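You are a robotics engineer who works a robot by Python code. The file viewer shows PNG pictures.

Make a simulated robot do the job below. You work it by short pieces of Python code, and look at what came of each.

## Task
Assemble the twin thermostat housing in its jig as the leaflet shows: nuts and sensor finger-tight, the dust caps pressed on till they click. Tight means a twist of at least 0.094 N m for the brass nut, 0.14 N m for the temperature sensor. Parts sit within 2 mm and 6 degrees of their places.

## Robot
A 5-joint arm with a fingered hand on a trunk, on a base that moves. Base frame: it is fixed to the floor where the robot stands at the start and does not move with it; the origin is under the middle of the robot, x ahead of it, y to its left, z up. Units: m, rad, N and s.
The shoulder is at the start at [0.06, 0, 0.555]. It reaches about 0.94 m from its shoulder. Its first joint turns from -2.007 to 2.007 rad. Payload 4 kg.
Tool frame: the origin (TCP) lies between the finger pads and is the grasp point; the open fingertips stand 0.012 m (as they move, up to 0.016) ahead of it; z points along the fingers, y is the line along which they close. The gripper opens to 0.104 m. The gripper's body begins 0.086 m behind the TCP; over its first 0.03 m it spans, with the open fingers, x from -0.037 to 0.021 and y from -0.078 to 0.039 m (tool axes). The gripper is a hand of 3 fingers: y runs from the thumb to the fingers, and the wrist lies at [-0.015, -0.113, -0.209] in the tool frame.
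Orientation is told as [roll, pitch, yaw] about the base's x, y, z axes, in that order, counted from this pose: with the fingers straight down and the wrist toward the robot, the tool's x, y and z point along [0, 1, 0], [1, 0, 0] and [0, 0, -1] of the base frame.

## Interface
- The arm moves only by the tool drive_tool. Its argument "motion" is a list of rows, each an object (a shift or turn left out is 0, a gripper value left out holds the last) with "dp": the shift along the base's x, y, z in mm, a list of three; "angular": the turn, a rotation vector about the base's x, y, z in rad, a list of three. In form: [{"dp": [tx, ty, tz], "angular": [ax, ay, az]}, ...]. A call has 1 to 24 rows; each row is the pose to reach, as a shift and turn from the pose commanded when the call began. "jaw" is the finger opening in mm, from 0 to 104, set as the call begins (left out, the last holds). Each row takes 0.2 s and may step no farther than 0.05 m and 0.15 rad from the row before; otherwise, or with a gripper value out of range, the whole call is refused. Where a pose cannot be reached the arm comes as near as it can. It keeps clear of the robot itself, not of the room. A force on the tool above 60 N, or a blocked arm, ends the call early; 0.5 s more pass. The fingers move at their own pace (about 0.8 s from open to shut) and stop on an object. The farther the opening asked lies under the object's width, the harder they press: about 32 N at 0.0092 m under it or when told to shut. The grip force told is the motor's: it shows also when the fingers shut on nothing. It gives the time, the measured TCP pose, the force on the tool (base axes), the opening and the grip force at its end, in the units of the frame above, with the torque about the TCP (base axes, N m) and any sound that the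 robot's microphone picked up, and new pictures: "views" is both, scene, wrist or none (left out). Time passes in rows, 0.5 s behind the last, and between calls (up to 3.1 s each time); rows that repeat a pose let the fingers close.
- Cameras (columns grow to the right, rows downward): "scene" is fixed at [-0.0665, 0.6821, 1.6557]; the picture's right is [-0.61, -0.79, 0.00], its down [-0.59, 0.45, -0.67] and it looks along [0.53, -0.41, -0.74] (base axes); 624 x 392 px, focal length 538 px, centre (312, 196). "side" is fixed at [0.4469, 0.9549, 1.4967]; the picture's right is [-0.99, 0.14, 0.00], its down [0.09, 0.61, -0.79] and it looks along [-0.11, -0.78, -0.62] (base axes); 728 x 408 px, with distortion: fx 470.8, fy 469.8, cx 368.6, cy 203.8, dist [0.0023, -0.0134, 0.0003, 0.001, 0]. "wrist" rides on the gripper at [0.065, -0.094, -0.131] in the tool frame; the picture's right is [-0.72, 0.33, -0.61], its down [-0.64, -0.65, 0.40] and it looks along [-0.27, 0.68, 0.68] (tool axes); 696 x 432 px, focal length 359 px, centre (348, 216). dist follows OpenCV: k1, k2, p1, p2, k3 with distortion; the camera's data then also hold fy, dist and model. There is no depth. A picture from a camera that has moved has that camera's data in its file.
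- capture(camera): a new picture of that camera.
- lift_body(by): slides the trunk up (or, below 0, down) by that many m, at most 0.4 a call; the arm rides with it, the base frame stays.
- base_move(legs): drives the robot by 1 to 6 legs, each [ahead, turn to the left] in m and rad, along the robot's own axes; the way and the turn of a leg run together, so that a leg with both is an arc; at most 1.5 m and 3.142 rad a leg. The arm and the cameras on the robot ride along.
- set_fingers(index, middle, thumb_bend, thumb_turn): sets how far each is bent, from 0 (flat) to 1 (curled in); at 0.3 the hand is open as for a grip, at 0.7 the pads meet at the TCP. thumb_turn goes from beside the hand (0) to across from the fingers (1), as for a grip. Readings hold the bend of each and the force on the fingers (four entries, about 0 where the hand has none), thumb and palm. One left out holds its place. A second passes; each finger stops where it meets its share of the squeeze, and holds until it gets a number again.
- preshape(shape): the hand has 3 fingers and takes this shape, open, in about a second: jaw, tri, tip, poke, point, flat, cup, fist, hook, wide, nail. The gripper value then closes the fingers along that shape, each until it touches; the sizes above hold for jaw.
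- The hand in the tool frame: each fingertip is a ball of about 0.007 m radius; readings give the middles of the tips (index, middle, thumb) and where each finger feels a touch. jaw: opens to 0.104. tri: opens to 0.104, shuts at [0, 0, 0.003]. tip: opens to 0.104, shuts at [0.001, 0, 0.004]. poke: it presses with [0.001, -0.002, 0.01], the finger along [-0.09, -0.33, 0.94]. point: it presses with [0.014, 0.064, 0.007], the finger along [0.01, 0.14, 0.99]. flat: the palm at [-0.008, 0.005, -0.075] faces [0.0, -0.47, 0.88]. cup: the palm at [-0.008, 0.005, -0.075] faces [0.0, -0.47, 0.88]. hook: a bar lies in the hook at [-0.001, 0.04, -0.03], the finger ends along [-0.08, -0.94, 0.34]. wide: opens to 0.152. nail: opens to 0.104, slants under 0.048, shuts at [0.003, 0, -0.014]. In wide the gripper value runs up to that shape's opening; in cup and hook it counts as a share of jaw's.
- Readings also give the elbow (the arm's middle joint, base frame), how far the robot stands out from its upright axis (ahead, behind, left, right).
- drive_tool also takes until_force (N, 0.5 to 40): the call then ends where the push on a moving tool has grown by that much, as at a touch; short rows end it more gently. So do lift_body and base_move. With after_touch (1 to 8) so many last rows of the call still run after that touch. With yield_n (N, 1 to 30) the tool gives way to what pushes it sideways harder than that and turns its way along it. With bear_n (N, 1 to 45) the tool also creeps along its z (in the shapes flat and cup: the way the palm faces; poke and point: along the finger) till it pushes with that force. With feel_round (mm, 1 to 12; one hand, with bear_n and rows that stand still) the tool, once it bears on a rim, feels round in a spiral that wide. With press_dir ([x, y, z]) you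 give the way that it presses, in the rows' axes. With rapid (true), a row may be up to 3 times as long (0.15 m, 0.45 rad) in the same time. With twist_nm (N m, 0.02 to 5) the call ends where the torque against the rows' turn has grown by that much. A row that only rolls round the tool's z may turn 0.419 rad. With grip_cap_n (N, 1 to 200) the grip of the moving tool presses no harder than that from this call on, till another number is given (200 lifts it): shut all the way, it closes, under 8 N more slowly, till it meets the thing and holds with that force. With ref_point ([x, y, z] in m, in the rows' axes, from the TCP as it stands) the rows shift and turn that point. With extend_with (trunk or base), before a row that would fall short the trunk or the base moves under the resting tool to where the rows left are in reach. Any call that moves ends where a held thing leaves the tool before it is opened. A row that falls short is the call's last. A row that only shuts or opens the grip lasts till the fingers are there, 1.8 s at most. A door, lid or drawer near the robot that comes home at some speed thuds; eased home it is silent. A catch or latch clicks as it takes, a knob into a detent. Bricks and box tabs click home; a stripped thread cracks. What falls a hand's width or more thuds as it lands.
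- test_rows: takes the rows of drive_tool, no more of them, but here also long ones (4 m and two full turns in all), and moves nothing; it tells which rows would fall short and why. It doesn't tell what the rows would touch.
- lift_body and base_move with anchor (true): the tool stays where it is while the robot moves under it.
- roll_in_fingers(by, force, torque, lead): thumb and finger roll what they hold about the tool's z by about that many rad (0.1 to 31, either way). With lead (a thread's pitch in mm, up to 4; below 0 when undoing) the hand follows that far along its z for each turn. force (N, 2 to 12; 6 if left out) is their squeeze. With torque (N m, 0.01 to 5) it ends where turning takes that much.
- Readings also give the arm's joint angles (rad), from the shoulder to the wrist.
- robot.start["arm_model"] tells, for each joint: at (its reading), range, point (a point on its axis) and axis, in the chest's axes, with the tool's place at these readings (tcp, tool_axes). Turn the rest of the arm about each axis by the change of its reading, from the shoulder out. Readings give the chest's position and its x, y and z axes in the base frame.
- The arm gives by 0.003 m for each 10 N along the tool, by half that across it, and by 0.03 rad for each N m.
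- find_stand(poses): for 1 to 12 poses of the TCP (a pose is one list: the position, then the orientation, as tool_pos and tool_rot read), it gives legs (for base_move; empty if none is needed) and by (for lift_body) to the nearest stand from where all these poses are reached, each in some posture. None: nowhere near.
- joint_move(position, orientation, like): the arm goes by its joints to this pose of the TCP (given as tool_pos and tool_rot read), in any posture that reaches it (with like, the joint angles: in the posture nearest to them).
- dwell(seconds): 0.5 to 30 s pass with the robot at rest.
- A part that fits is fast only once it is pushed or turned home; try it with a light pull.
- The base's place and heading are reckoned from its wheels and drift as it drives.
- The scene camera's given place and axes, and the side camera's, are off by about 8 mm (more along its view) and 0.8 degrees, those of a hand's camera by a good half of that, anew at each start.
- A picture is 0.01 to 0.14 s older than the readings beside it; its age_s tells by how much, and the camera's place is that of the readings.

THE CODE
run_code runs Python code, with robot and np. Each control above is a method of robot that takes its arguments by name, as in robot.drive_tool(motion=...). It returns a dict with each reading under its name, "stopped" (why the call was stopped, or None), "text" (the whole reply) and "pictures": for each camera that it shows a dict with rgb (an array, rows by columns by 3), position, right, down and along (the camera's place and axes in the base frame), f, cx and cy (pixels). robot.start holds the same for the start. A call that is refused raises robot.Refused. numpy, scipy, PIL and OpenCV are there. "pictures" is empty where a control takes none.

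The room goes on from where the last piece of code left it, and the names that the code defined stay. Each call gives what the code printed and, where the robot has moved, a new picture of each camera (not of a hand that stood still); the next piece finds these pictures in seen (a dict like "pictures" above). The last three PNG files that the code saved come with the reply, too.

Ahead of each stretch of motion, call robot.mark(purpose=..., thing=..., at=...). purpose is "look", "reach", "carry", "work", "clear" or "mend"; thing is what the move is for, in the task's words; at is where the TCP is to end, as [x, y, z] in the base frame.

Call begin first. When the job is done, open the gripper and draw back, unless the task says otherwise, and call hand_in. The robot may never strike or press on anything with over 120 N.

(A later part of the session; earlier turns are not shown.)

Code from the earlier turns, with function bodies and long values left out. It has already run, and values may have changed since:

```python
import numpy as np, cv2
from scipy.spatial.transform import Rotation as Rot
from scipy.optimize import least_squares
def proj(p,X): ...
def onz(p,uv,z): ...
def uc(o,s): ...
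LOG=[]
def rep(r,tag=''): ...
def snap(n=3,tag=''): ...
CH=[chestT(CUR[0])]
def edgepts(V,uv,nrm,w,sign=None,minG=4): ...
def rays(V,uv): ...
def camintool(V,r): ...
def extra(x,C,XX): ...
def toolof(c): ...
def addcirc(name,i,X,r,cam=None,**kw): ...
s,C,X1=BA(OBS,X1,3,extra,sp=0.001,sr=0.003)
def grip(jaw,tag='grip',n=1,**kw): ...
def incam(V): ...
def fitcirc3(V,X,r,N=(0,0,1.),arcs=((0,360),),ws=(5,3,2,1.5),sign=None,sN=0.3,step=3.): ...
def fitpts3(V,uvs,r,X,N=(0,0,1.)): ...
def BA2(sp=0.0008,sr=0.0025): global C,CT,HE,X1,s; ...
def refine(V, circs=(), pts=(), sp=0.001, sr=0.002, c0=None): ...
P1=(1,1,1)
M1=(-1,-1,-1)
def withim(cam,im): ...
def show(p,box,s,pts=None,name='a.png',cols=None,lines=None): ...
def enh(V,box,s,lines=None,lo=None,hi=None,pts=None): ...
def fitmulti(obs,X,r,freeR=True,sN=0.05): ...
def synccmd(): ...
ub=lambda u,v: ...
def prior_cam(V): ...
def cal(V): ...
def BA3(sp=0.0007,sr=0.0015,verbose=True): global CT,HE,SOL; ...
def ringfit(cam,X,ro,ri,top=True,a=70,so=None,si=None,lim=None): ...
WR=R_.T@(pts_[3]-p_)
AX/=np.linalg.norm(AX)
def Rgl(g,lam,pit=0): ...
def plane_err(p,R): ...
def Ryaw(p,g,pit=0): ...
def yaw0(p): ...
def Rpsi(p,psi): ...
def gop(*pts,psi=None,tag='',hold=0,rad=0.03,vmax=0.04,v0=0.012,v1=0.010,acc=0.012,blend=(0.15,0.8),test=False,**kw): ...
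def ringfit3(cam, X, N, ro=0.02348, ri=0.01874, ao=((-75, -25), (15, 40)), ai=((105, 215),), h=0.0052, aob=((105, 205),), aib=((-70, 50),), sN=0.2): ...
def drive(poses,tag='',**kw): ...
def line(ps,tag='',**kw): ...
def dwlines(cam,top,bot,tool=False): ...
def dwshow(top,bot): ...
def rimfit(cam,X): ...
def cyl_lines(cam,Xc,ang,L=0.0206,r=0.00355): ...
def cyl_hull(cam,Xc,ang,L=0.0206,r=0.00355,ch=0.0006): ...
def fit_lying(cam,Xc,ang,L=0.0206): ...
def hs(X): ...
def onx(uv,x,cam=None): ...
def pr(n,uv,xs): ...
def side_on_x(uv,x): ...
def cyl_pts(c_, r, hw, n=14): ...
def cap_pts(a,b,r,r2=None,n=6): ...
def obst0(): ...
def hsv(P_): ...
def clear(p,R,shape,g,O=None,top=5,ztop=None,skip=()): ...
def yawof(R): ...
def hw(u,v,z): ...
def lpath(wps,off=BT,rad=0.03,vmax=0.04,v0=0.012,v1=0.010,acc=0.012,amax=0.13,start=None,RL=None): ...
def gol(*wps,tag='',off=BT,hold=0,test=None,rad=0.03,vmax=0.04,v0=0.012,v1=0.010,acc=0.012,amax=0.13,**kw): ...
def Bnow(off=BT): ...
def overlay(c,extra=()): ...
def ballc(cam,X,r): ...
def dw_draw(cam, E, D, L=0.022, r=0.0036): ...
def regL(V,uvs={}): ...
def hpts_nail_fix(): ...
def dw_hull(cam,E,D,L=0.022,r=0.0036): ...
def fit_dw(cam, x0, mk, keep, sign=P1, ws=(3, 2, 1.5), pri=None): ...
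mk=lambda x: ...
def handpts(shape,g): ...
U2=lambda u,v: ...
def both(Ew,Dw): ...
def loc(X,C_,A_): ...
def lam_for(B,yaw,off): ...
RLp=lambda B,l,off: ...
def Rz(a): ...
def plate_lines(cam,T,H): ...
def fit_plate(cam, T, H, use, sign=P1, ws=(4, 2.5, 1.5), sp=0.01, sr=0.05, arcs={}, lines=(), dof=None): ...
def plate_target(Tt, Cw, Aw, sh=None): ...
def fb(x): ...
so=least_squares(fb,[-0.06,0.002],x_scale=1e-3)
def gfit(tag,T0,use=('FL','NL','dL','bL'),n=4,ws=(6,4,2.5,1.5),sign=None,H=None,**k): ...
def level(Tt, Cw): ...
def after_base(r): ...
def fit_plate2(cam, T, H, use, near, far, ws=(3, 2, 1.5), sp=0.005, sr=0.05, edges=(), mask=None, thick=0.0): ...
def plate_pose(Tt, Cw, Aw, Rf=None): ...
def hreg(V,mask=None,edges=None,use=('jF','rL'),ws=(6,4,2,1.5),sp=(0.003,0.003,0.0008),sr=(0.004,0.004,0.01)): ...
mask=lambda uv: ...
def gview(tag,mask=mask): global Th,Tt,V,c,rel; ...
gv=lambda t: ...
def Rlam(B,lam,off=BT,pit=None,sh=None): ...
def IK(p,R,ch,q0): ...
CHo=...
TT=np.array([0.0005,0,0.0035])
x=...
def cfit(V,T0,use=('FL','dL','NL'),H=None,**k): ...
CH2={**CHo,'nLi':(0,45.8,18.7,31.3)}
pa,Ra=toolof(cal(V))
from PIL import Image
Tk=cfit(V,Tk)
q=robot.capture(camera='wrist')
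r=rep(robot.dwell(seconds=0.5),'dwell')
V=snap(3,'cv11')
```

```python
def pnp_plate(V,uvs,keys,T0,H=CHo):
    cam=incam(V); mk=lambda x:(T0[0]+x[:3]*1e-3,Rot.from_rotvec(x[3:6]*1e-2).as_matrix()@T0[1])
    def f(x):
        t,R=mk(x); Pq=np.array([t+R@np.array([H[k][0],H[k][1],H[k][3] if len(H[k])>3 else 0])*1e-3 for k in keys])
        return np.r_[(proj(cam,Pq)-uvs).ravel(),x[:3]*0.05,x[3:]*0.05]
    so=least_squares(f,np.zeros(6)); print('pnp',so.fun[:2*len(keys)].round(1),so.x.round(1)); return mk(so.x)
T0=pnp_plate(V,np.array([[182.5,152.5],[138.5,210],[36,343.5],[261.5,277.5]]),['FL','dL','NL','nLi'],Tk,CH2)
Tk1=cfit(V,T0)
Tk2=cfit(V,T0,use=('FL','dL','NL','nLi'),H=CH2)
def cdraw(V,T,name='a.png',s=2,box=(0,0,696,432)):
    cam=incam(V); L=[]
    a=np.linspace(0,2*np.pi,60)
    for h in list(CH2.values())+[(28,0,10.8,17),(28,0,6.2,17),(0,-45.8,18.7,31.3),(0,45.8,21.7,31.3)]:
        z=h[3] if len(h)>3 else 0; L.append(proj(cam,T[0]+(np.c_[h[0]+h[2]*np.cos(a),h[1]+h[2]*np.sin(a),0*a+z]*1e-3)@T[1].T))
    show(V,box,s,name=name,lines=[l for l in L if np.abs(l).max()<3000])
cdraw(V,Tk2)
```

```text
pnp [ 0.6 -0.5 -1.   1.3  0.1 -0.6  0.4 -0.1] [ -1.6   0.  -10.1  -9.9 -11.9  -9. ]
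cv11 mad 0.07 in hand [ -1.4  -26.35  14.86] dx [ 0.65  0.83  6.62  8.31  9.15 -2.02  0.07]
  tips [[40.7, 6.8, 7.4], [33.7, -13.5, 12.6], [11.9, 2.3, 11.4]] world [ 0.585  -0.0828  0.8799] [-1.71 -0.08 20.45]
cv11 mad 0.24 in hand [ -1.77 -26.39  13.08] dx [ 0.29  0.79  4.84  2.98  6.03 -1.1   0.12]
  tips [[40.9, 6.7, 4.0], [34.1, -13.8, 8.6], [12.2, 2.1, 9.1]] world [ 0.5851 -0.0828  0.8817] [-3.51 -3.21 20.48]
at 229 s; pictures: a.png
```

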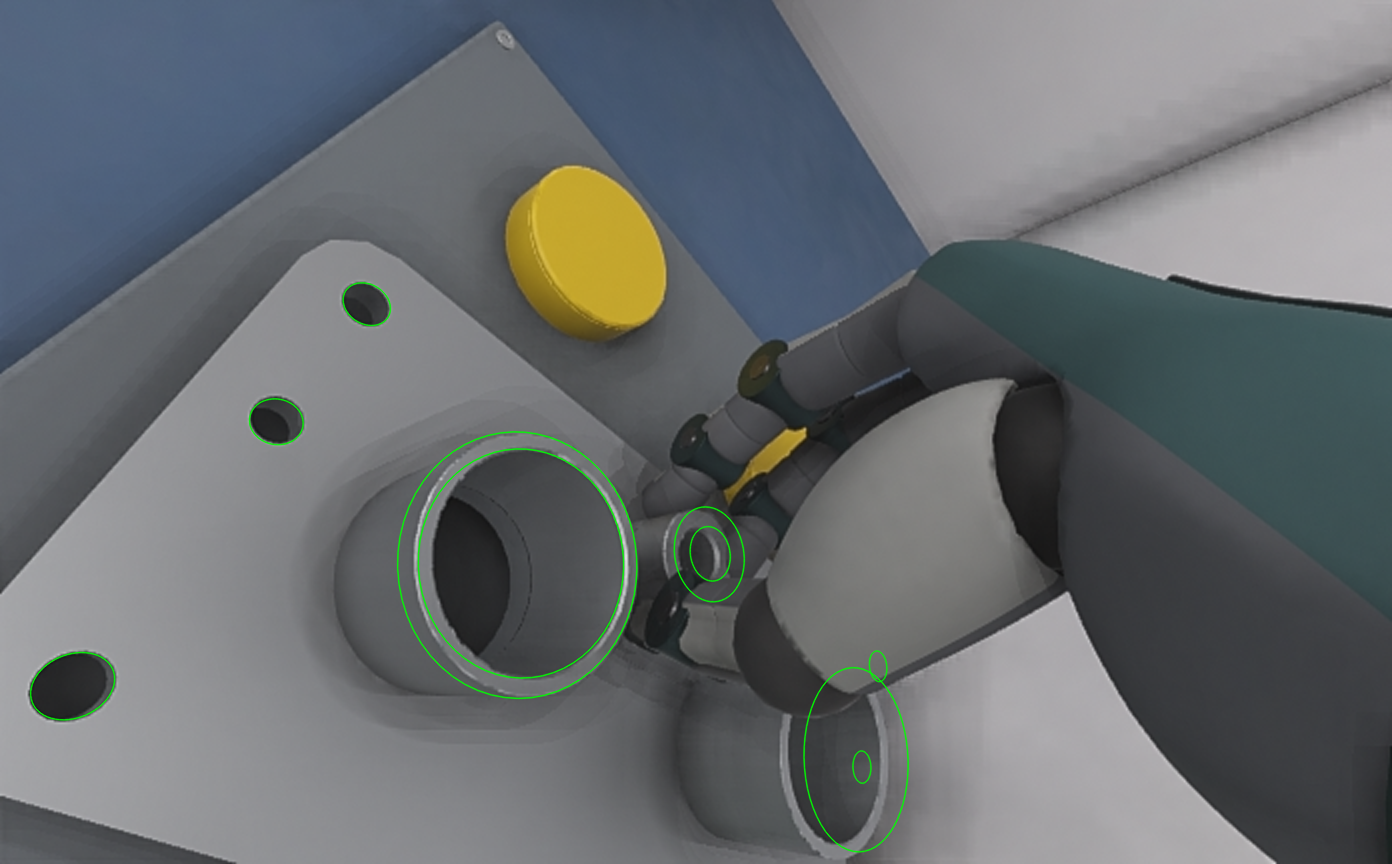

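```python
def arc3(h,a0,a1,st):
    a=np.radians(np.arange(a0,a1,st)); z=h[3] if len(h)>3 else 0
    c=np.c_[h[0]+h[2]*np.cos(a),h[1]+h[2]*np.sin(a),0*a+z]; return c,np.c_[-np.sin(a),np.cos(a),0*a],np.c_[np.cos(a),np.sin(a),0*a]
def line3(p0,p1,z,n=30):
    p0=np.array(p0,float); p1=np.array(p1,float); d=(p1-p0)/np.linalg.norm(p1-p0); S=p0+(p1-p0)*np.linspace(0,1,n)[:,None]
    return np.c_[S,np.full(n,z)],np.tile([d[0],d[1],0],(n,1)),np.tile([d[1],-d[0],0],(n,1))
def measure(cam,T,cur,w,mask=None):
    out=[]
    for name,(Pm,tg,no),sg in cur:
        W=lambda Q:proj(cam,T[0]+(Q*1e-3)@T[1].T); uv=W(Pm); t=W(Pm+tg*0.05)-uv; n=np.c_[t[:,1],-t[:,0]]; n/=np.linalg.norm(n,axis=1)[:,None]; n*=np.sign(((W(Pm+no*0.05)-uv)*n).sum(1))[:,None]
        m=(uv[:,0]>w+2)&(uv[:,0]<694-w)&(uv[:,1]>w+2)&(uv[:,1]<430-w)
        if mask is not None: m&=mask(uv)
        if m.sum()<2: continue
        E,ok=edgepts(cam,uv[m],n[m],w,sg)
        if ok.sum(): out.append((name,Pm[m][ok],n[m][ok],E[ok],np.where(m)[0][ok]))
    return out
def fitm(cam,T,cur,ws=(3,2,1.5),sp=5,sr=5,mask=None,verbose=True):
    x=np.zeros(6); mk=lambda x:(T[0]+x[:3]*1e-3,Rot.from_rotvec(x[3:6]*1e-2).as_matrix()@T[1]); pr=np.r_[np.ones(3)*sp,np.ones(3)*sr]
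    for w in ws:
        M=measure(cam,mk(x),cur,w,mask); Pm=np.vstack([m[1] for m in M]); N=np.vstack([m[2] for m in M]); E=np.vstack([m[3] for m in M])
        def f(x):
            t,R=mk(x); return np.r_[x/pr,((proj(cam,t+(Pm*1e-3)@R.T)-E)*N).sum(1)/0.4]
        so=least_squares(f,x,loss='soft_l1'); x=so.x
    t,R=mk(x)
    if verbose: print('  ',{m[0]:(len(m[1]),round(float(np.median(((m[3]-proj(cam,t+(m[1]*1e-3)@R.T))*m[2]).sum(1))),2)) for m in M})
    return (t,R),E,np.median(abs(so.fun[6:]))*0.4,x
V9=gv('cv9')
cdraw(V9,Tk,'b.png',s=3,box=(150,180,470,432))
```

```text
at 229 s; pictures: b.png
```

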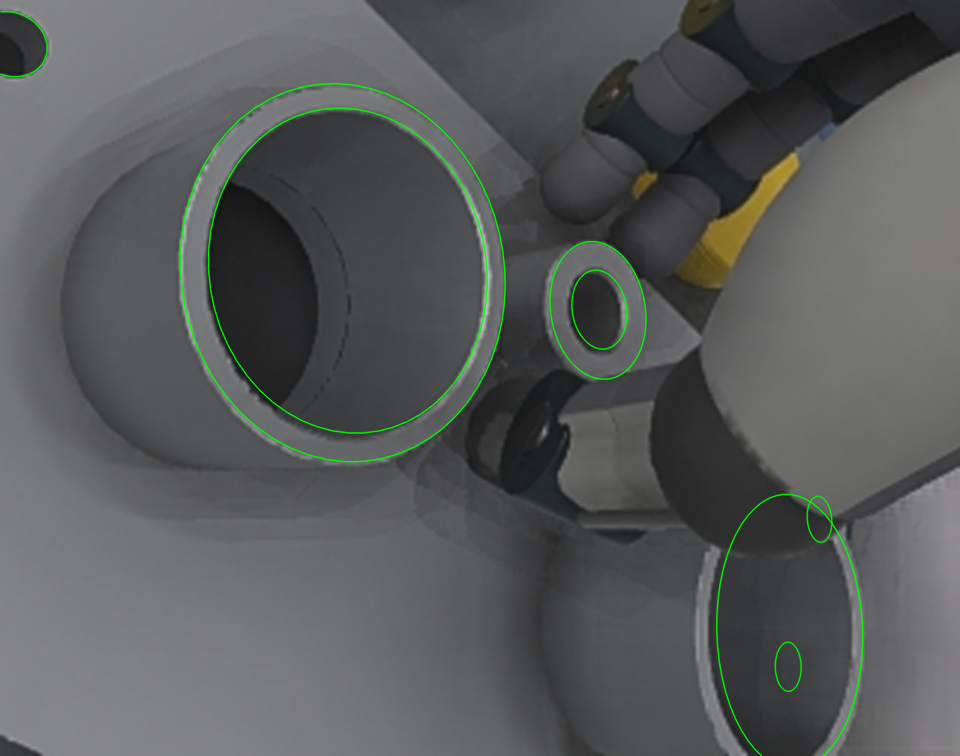

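```python
CM=[(k,arc3(CHo[k],0,360,10),P1) for k in('FL','dL','NL')]+[('nLi',arc3((0,45.8,18.8,31.4),0,360,4),P1),('nRi',arc3((0,-45.8,18.8,31.4),60,280,4),P1),('boi',arc3((28,0,6.2,17),0,360,12),P1),
    ('eL',line3((38,101.5),(-38,101.5),0),M1),('eN',line3((-52.75,80),(-52.75,60),0,12),M1)]
def cf(V,T0,cur=None,ws=(4,3,2,1.5),**k):
    T,E,mad,x=fitm(incam(V),T0,cur or CM,ws,**k); pa,Ra=toolof(cal(V))
    print(V['tag'],'mad',round(mad,2),'in hand',(T[0]*1e3).round(2),'dx',x.round(2)); print('  tips',((np.array(V['r']['fingertips'])-T[0])@T[1]*1e3).round(1).tolist(),'world',(pa+Ra@T[0]).round(4),Rot.from_matrix(Ra@T[1]).as_rotvec(degrees=True).round(2)); return T
T9=cf(V9,Tk); T11=cf(V,Tk1); T11=cf(V,T11)
cdraw(V,T11)
```

```text
{'FL': (36, 0.1), 'dL': (36, 0.1), 'NL': (36, 0.28), 'nLi': (90, 0.09), 'nRi': (33, -0.13), 'boi': (30, -0.12), 'eL': (29, 0.07), 'eN': (12, 0.03)}
cv9 mad 0.15 in hand [ -0.21 -27.05  19.65] dx [ 0.28  0.14  1.36 -0.79  1.23  0.05]
  tips [[50.2, 7.8, 10.5], [49.3, -8.4, 12.6], [4.0, 3.1, 16.5]] world [ 0.5835 -0.0815  0.8773] [-0.09 -0.23 14.09]
   {'FL': (36, 0.15), 'dL': (36, 0.22), 'NL': (36, 0.38), 'nLi': (89, 0.04), 'nRi': (48, -0.05), 'boi': (25, -0.14), 'eL': (27, 0.02), 'eN': (12, 0.03)}
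cv11 mad 0.15 in hand [ -0.92 -26.13  17.52] dx [ 0.49  0.23  2.66 -0.21  2.82 -0.19]
  tips [[40.7, 7.0, 9.7], [33.8, -13.2, 15.4], [11.9, 2.7, 14.0]] world [ 0.5851 -0.0828  0.8772] [-0.08 -0.19 20.47]
   {'FL': (36, 0.15), 'dL': (36, 0.22), 'NL': (36, 0.38), 'nLi': (89, 0.04), 'nRi': (48, -0.05), 'boi': (25, -0.14), 'eL': (27, 0.02), 'eN': (12, 0.03)}
cv11 mad 0.15 in hand [ -0.92 -26.13  17.52] dx [ 0.  0.  0. -0.  0. -0.]
  tips [[40.7, 7.0, 9.7], [33.8, -13.2, 15.4], [11.9, 2.7, 14.0]] world [ 0.5851 -0.0828  0.8772] [-0.08 -0.19 20.47]
at 229 s; pictures: a.png
```

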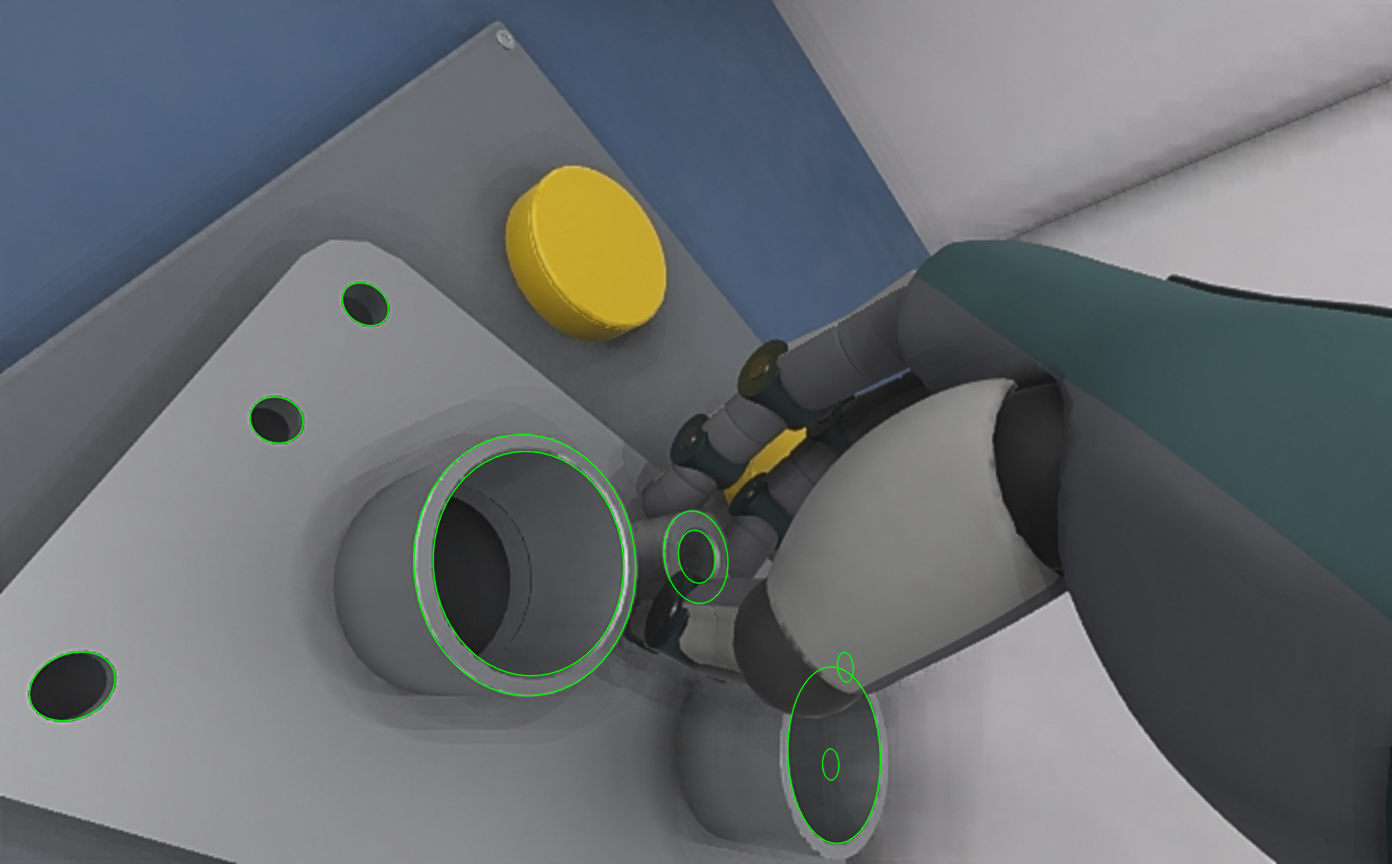

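```python
B=Bnow(TT)+[0,0,0.009]
robot.mark(purpose='carry',thing='cover',at=[float(x) for x in B])
r=gol((B,10.5),off=TT,tag='lift',hold=2,vmax=0.003,v0=0.002,v1=0.002,acc=0.001)
print(r['fingertips'],r['finger forces'])
V=snap(3,'cv12'); V['ch']=CH[0]
cdraw(V,T11)
try:
    T12=cf(V,T11,ws=(8,6,4,3,2,1.5)); cdraw(V,T12)
except Exception as e: print(e)
```

```text
lift | clock=230.6 pos=[0.612, -0.0741, 0.9018] rot=[-0.182, 0.068, 0.179] force=[1.2, 0.7, 1.6] torque=[0.02, 0.02, -0.02] gap=0.0 grip=32.1 STOP: stopped in row 6: the held thing left the tool; the commanded pose is now the measured one
    mean force: [0.83, 0.94, -0.04]
    touch: [[0.0028, -0.0086, 0.0011], -, -]
    joints allow a turn about the tool's z of: [0.0, 0.0]
    stopped in row 6: the held thing left the tool; the commanded pose is now the measured one
[[0.0052, -0.0101, -0.0028], [-0.0092, 0.005, 0.0035], [-0.0076, 0.0029, -0.002]] [3.3, 0.0, 0.1, 0.1, 0.1, 0.1]
   {'nLi': (9, 0.1), 'nRi': (19, 0.4), 'boi': (9, -0.09)}
cv12 mad 0.44 in hand [ -1.73 -26.85  18.08] dx [-0.82 -0.72  0.56  7.05  4.01  2.7 ]
  tips [[18.3, 8.9, 18.8], [31.1, -8.5, 15.7], [29.4, -5.5, 20.7]] world [ 0.5854 -0.0838  0.8865] [ 2.09  3.59 18.13]
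at 231 s; pictures: scene, wrist, side, a.png
```

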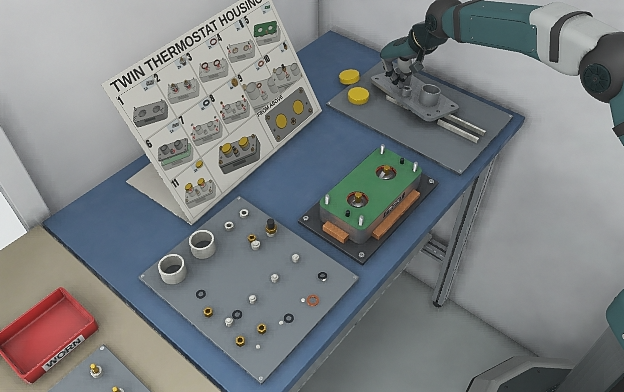

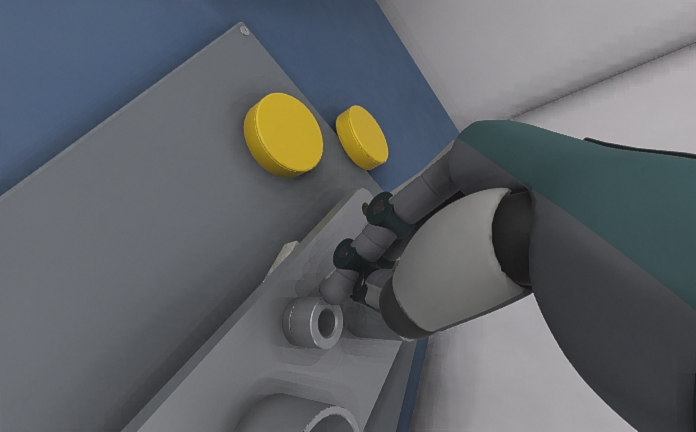

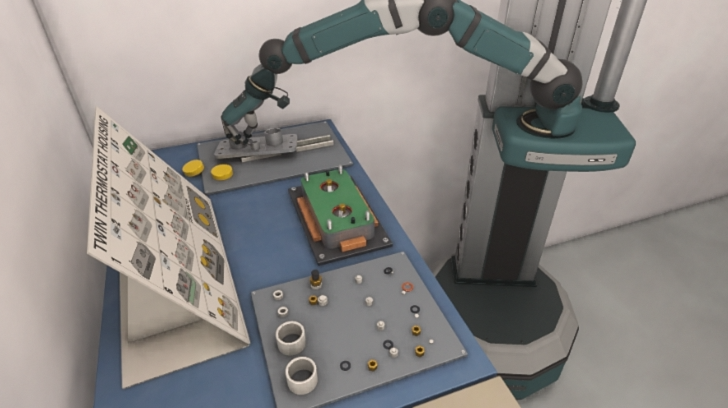

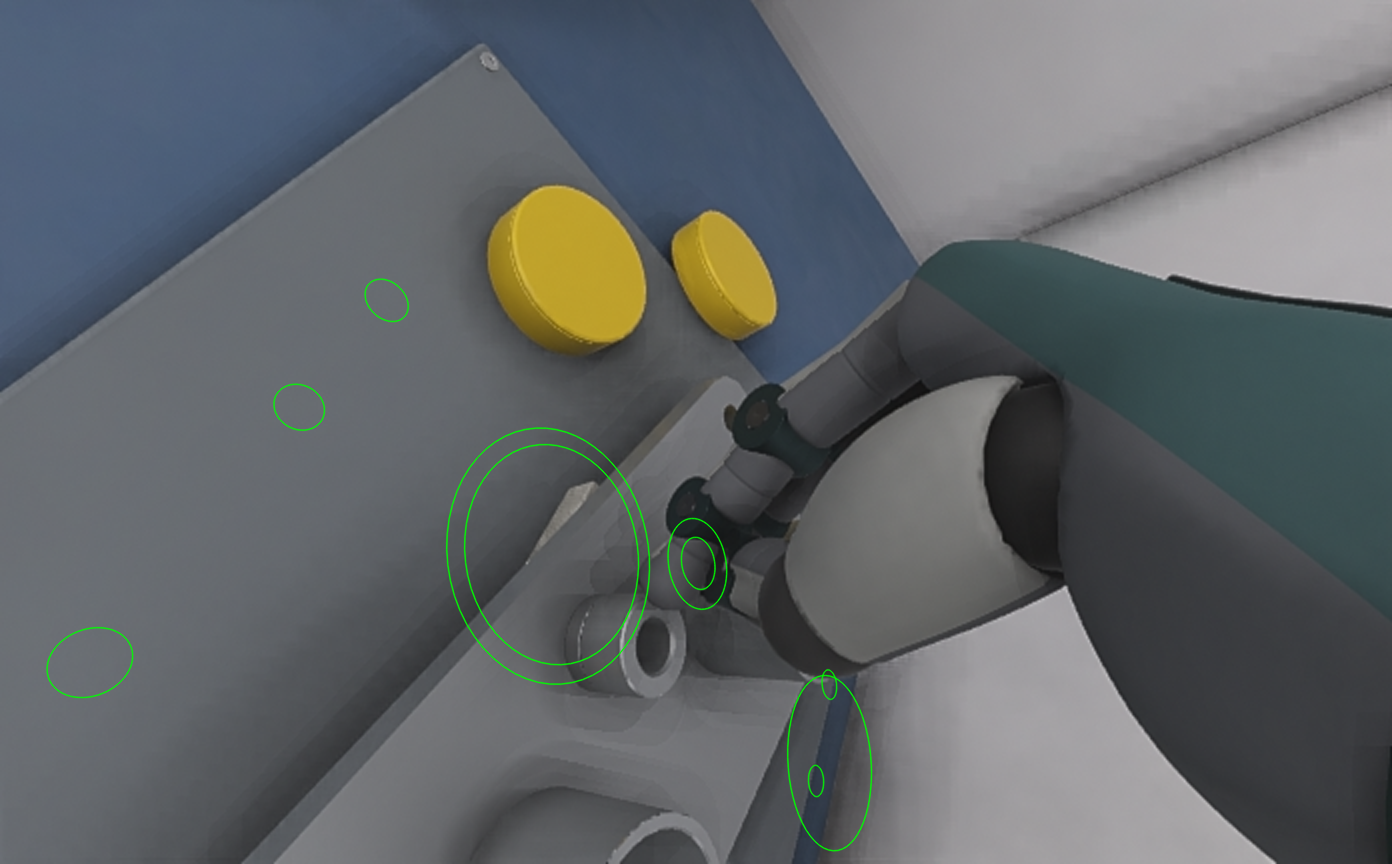

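```python
def snapc(cam,n=4):
    ps=[robot.capture(camera=cam)['pictures'][cam] for i in range(n)]
    p=dict(ps[0]); p['f32']=np.mean([q['rgb'].astype(np.float32) for q in ps],0); p['rgb']=np.clip(p['f32']+0.5,0,255).astype(np.uint8); return p
Sc=snapc('scene'); Sd=snapc('side')
show(Sc,(320,30,520,180),6,name='a.png'); show(Sd,(170,90,370,210),6,name='b.png')
enh(V,(220,150,480,432),4); Image.fromarray(enh(V,(220,150,480,432),4,lo=20,hi=150)).save('c.png')
print(C.keys() if hasattr(C,'keys') else C)
```

```text
dict_keys(['scene', 'side', 0, 1, 2, 3, 4, 5, 6, 7, 8, 9, 10, 11, 14, 16, 22, 38, 45])
at 231 s; pictures: a.png, b.png, c.png
```

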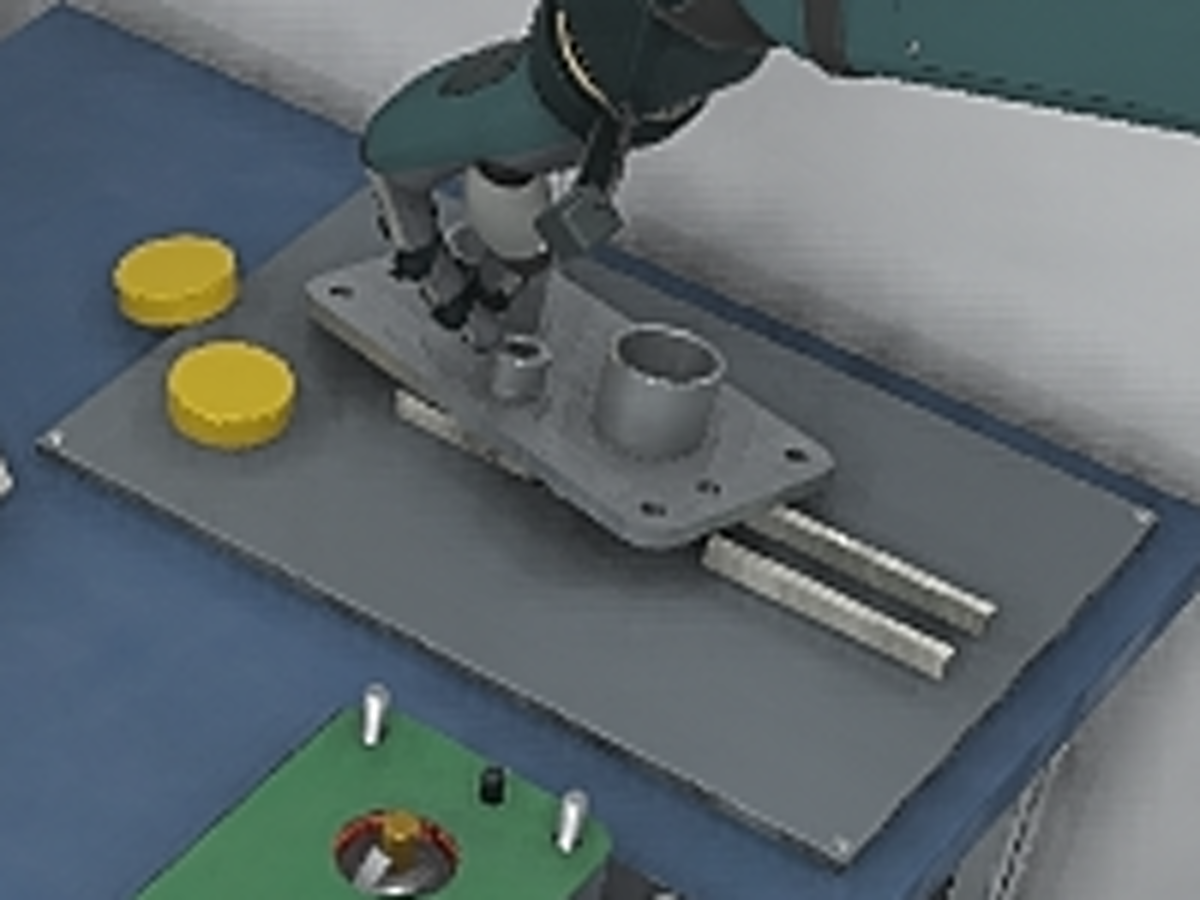

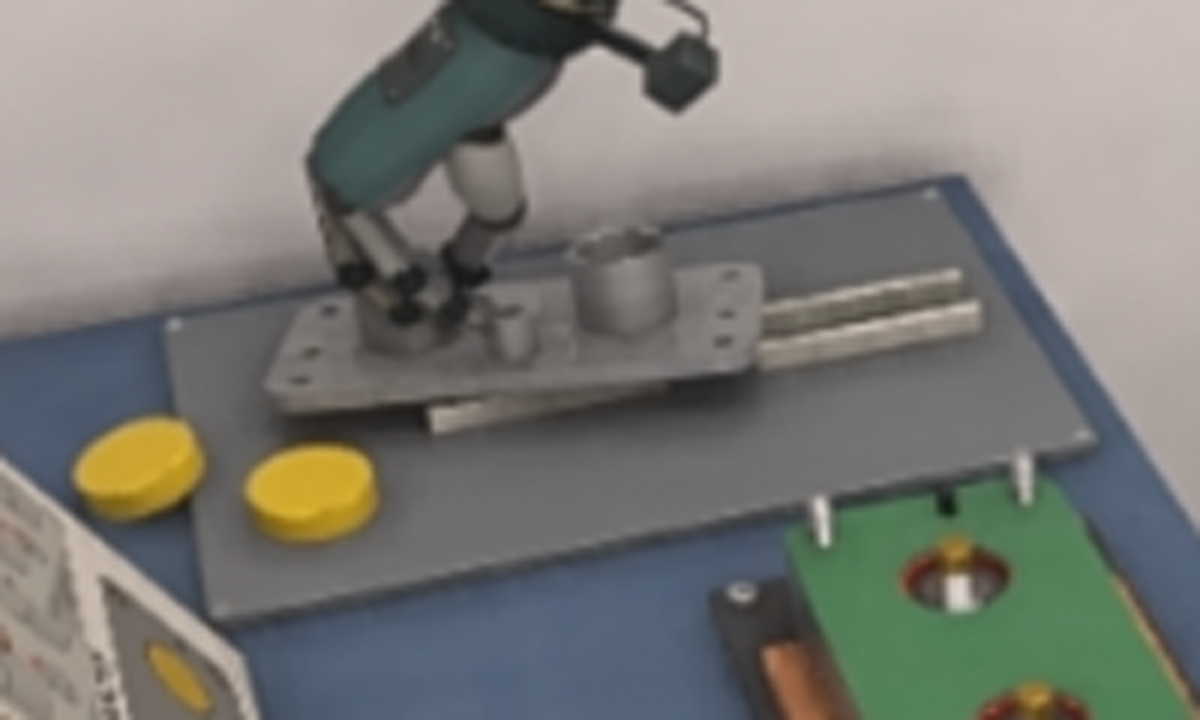

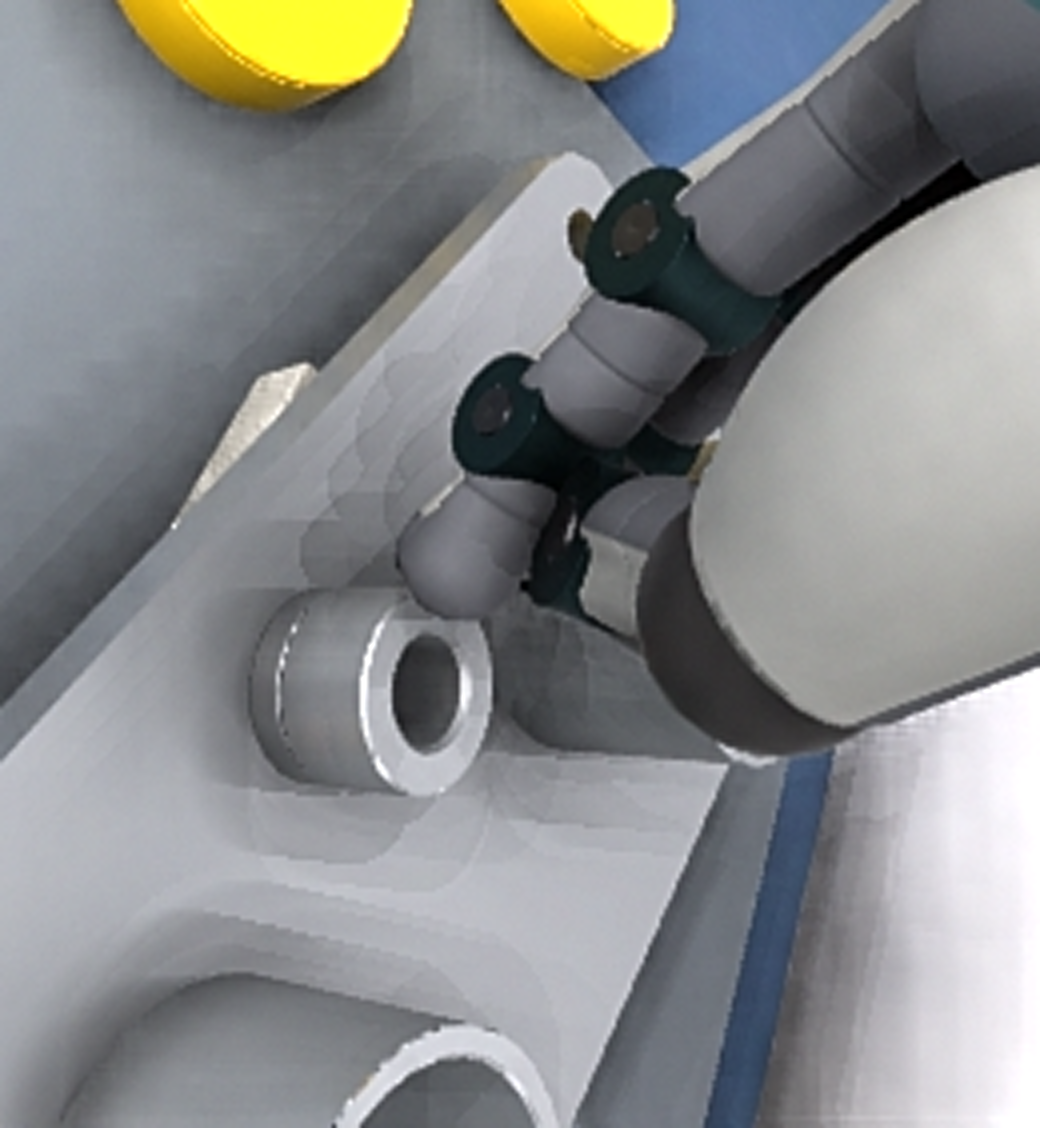

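```python
cs=withim('scene',Sc); cd=withim('side',Sd)
f1=uc((320,30),6); f2=uc((170,90),6)
MP={'FL':(38.8,87.6,0),'NL':(-38.8,87.6,0),'dL':(8.9,87.6,0),'FR':(38.8,-87.6,0),'NR':(-38.8,-87.6,0),'dR':(8.9,-87.6,0),'nL':(0,45.8,31.4),'bo':(28,0,17)}
obs=[(cs,'FR',f1(341,291)),(cs,'FL',f1(652,509)),(cs,'dL',f1(708,487)),(cs,'NL',f1(794,456)),(cs,'nL',f1(668,354)),(cs,'bo',f1(521,349)),
     (cd,'FR',f2(300,380)),(cd,'dR',f2(310,353)),(cd,'NR',f2(330,312)),(cd,'FL',f2(724,342)),(cd,'dL',f2(724,315)),(cd,'NL',f2(730,275)),(cd,'nL',f2(617,248))]
def f(x):
    R=Rot.from_rotvec([x[3],x[4],0]).as_matrix()@Rz(x[5]); return np.concatenate([proj(c,x[:3]+R@np.array(MP[k])*1e-3)-np.array(uv) for c,k,uv in obs])
so=least_squares(f,[0.59,-0.1,0.877,0,0,1.6]); print(so.x[:3].round(4),np.degrees(so.x[3:]).round(2),so.fun.round(1))
x=so.x; Rw=Rot.from_rotvec([x[3],x[4],0]).as_matrix()@Rz(x[5])
V=snap(3,'cv13'); V['ch']=CH[0]; pa,Ra=toolof(cal(V)); T13=(Ra.T@(x[:3]+[0,0.003,0]-pa),Ra.T@Rw); cdraw(V,T13)
for c,uv in ((cs,f1(176,268)),(cd,f2(138,456)),(cs,f1(231,381)),(cd,f2(311,478))): print(onz(c,uv,0.870))
```

```text
Traceback (most recent call last):
  File "code165", line 8, in <module>
    so=least_squares(f,[0.59,-0.1,0.877,0,0,1.6]); print(so.x[:3].round(4),np.degrees(so.x[3:]).round(2),so.fun.round(1))
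ValueError: `f0` passed has more than 1 dimension.
at 231 s; pictures: none, as the robot has not moved
```

```python
def f(x):
    R=Rot.from_rotvec([x[3],x[4],0]).as_matrix()@Rz(x[5]); return np.concatenate([proj(c,x[:3]+R@np.array(MP[k])*1e-3).ravel()-np.array(uv) for c,k,uv in obs])
so=least_squares(f,[0.59,-0.1,0.877,0,0,1.6]); print(so.x[:3].round(4),np.degrees(so.x[3:]).round(2),so.fun.round(1))
x=so.x; Rw=Rot.from_rotvec([x[3],x[4],0]).as_matrix()@Rz(x[5])
V=snap(3,'cv13'); V['ch']=CH[0]; pa,Ra=toolof(cal(V)); T13=(Ra.T@(x[:3]+[0,0.003,0]-pa),Ra.T@Rw); cdraw(V,T13)
for c,uv in ((cs,f1(176,268)),(cd,f2(138,456)),(cs,f1(231,381)),(cd,f2(311,478))): print(onz(c,np.array([uv]),0.870))
```

```text
[ 0.5925 -0.1095  0.8752] [ 8.79  2.04 89.79] [ 0.1  0.1  0.2 -0.2  0.1  0.1  0.  -0.1 -0.4  0.3 -0.1  0.2  0.  -0.1  0.3 -0.1 -0.1 -0.1 -0.3 -0.2  0.1 -0.  -0.2  0.2  0.  -0.1]
Traceback (most recent call last):
  File "code166", line 6, in <module>
    for c,uv in ((cs,f1(176,268)),(cd,f2(138,456)),(cs,f1(231,381)),(cd,f2(311,478))): print(onz(c,np.array([uv]),0.870))
                                                                                             ~~~^^^^^^^^^^^^^^^^^^^^^^^^
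  File "code3", line 18, in onz
    d=ray(p,uv); return p['position']+d*(z-p['position'][2])/d[2]
  File "code3", line 15, in ray
    n=cv2.undistortPoints(np.array([[uv]],float),K,np.array(p.get('dist',np.zeros(5)),float))[0,0]
      ~~~~~~~~~~~~~~~~~~~^^^^^^^^^^^^^^^^^^^^^^^^^^^^^^^^^^^^^^^^^^^^^^^^^^^^^^^^^^^^^^^^^^^^
cv2.error: OpenCV(4.12.0) /io/opencv/modules/core/src/matrix_transform.cpp:181: error: (-215:Assertion failed) _src.dims() <= 2 && esz <= 32 in function 'transpose'
at 231 s; pictures: a.png
```

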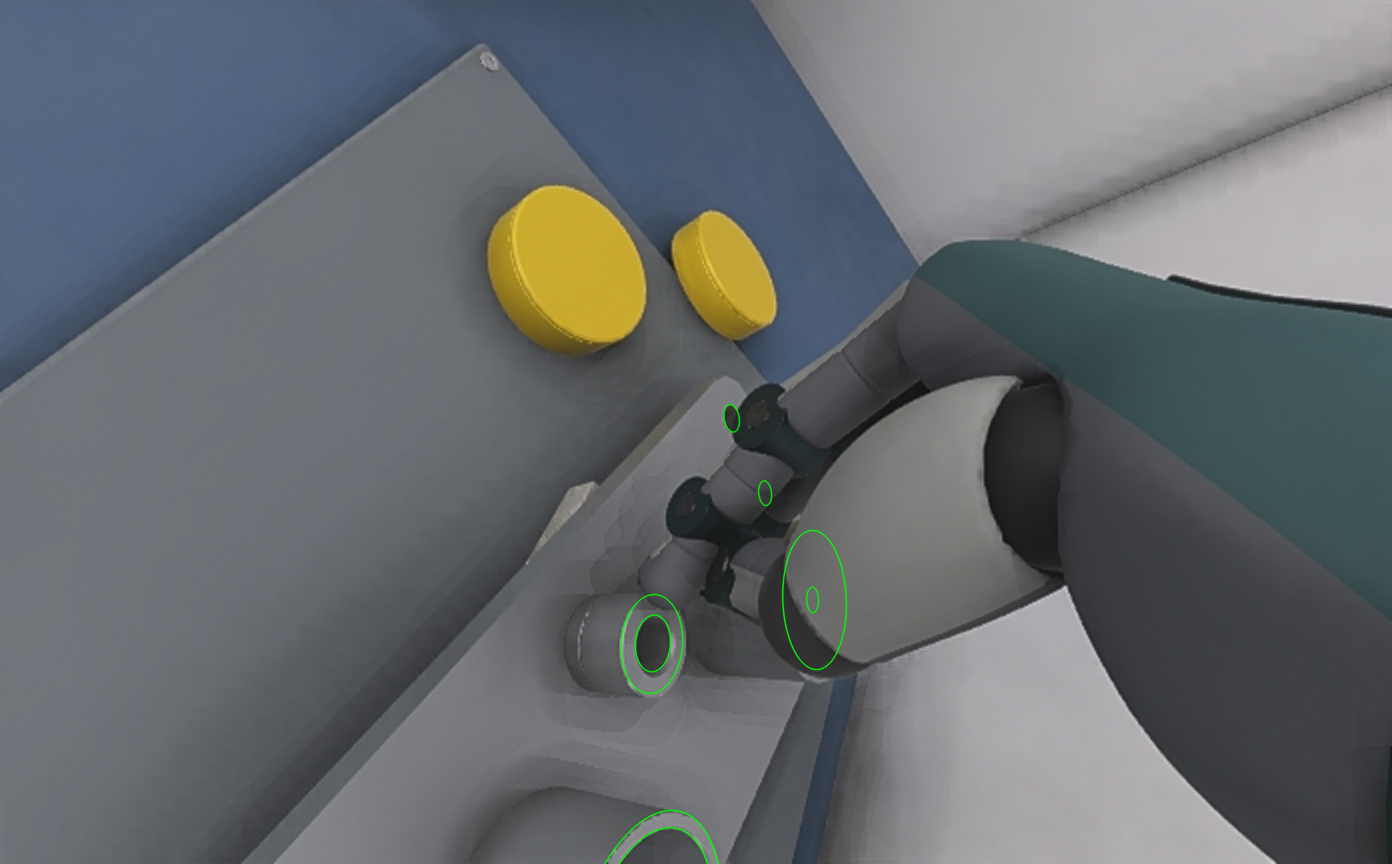

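```python
print(robot.start['arm_model'])
print(AX,WR)
print(set(r.get('shape') for t,r in LOG))
for c,uv in ((cs,f1(176,268)),(cd,f2(138,456)),(cs,f1(231,381)),(cd,f2(311,478))): print('cap',onz(c,uv,0.870))
for n,c,uv in (('gL near',cs,f1(948,652)),('gR near',cs,f1(990,606)),('gL near',cd,f2(978,303)),('gR near',cd,f2(958,272)),('gL far',cs,f1(713,537)),('cL far',cs,f1(402,393)),('cL far',cd,f2(430,410))): print(n,onz(c,uv,0.8687).round(4),loc(onz(c,uv,0.8687),np.array([0.5835,-0.0846,0.8687]),np.radians(13.7)))
```

```text
{'at': [-1.24407, -0.29269, 0.0, 0.7271, -0.00017, 1.06413, 0.09111], 'range': [[-1.95477, 1.95477], [-0.31416, 2.70526], [0.0, 0.0], [0.03491, 2.56563], [0.0, 0.0], [-2.00713, 2.00713], [-3.00197, 3.00197]], 'point': [[0.06, 0.0, -0.0999], [0.06, 0.0, 0.0001], [0.0506, -0.0279, 0.0975], [0.0401, -0.0589, 0.3358], [0.0445, -0.0458, 0.4544], [0.0771, 0.0503, 0.6732], [0.0995, 0.1164, 0.6783]], 'axis': [[0.0, 0.0001, -1.0], [-0.9471, 0.321, 0.0], [0.0, 0.0, 0.0], [-0.9471, 0.321, 0.0], [0.0, 0.0, 0.0], [-0.9471, 0.321, 0.0], [0.3202, 0.9446, 0.0721]], 'slides': [False, False, False, False, False, False, False], 'tcp': [0.136, 0.2808, 0.6565], 'tool_axes': [[-0.9453, 0.3134, 0.0907], [0.2431, 0.4908, 0.8367], [0.2177, 0.8129, -0.5401]]}
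[0.     0.6024 0.7982] [-0.015  -0.1135 -0.2092]
{'nail', 'wide', 'jaw', 'tri', 'tip'}
cap [ 0.7401 -0.035   0.87  ]
cap [ 0.741  -0.0318  0.87  ]
cap [ 0.6696 -0.0059  0.87  ]
cap [ 0.6691 -0.007   0.87  ]
gL near [ 0.3964 -0.1154  0.8687] [-189.    14.4]
gR near [ 0.4043 -0.1464  0.8687] [-188.7  -17.7]
gL near [ 0.3958 -0.1173  0.8687] [-190.1   12.7]
gR near [ 0.4031 -0.146   0.8687] [-189.8  -16.9]
gL far [ 0.4918 -0.0925  0.8687] [-90.9  14. ]
cL far [ 0.6254 -0.0562  0.8687] [47.5 17.7]
cL far [ 0.6271 -0.0556  0.8687] [49.2 17.8]
at 231 s; pictures: none, as the robot has not moved
```

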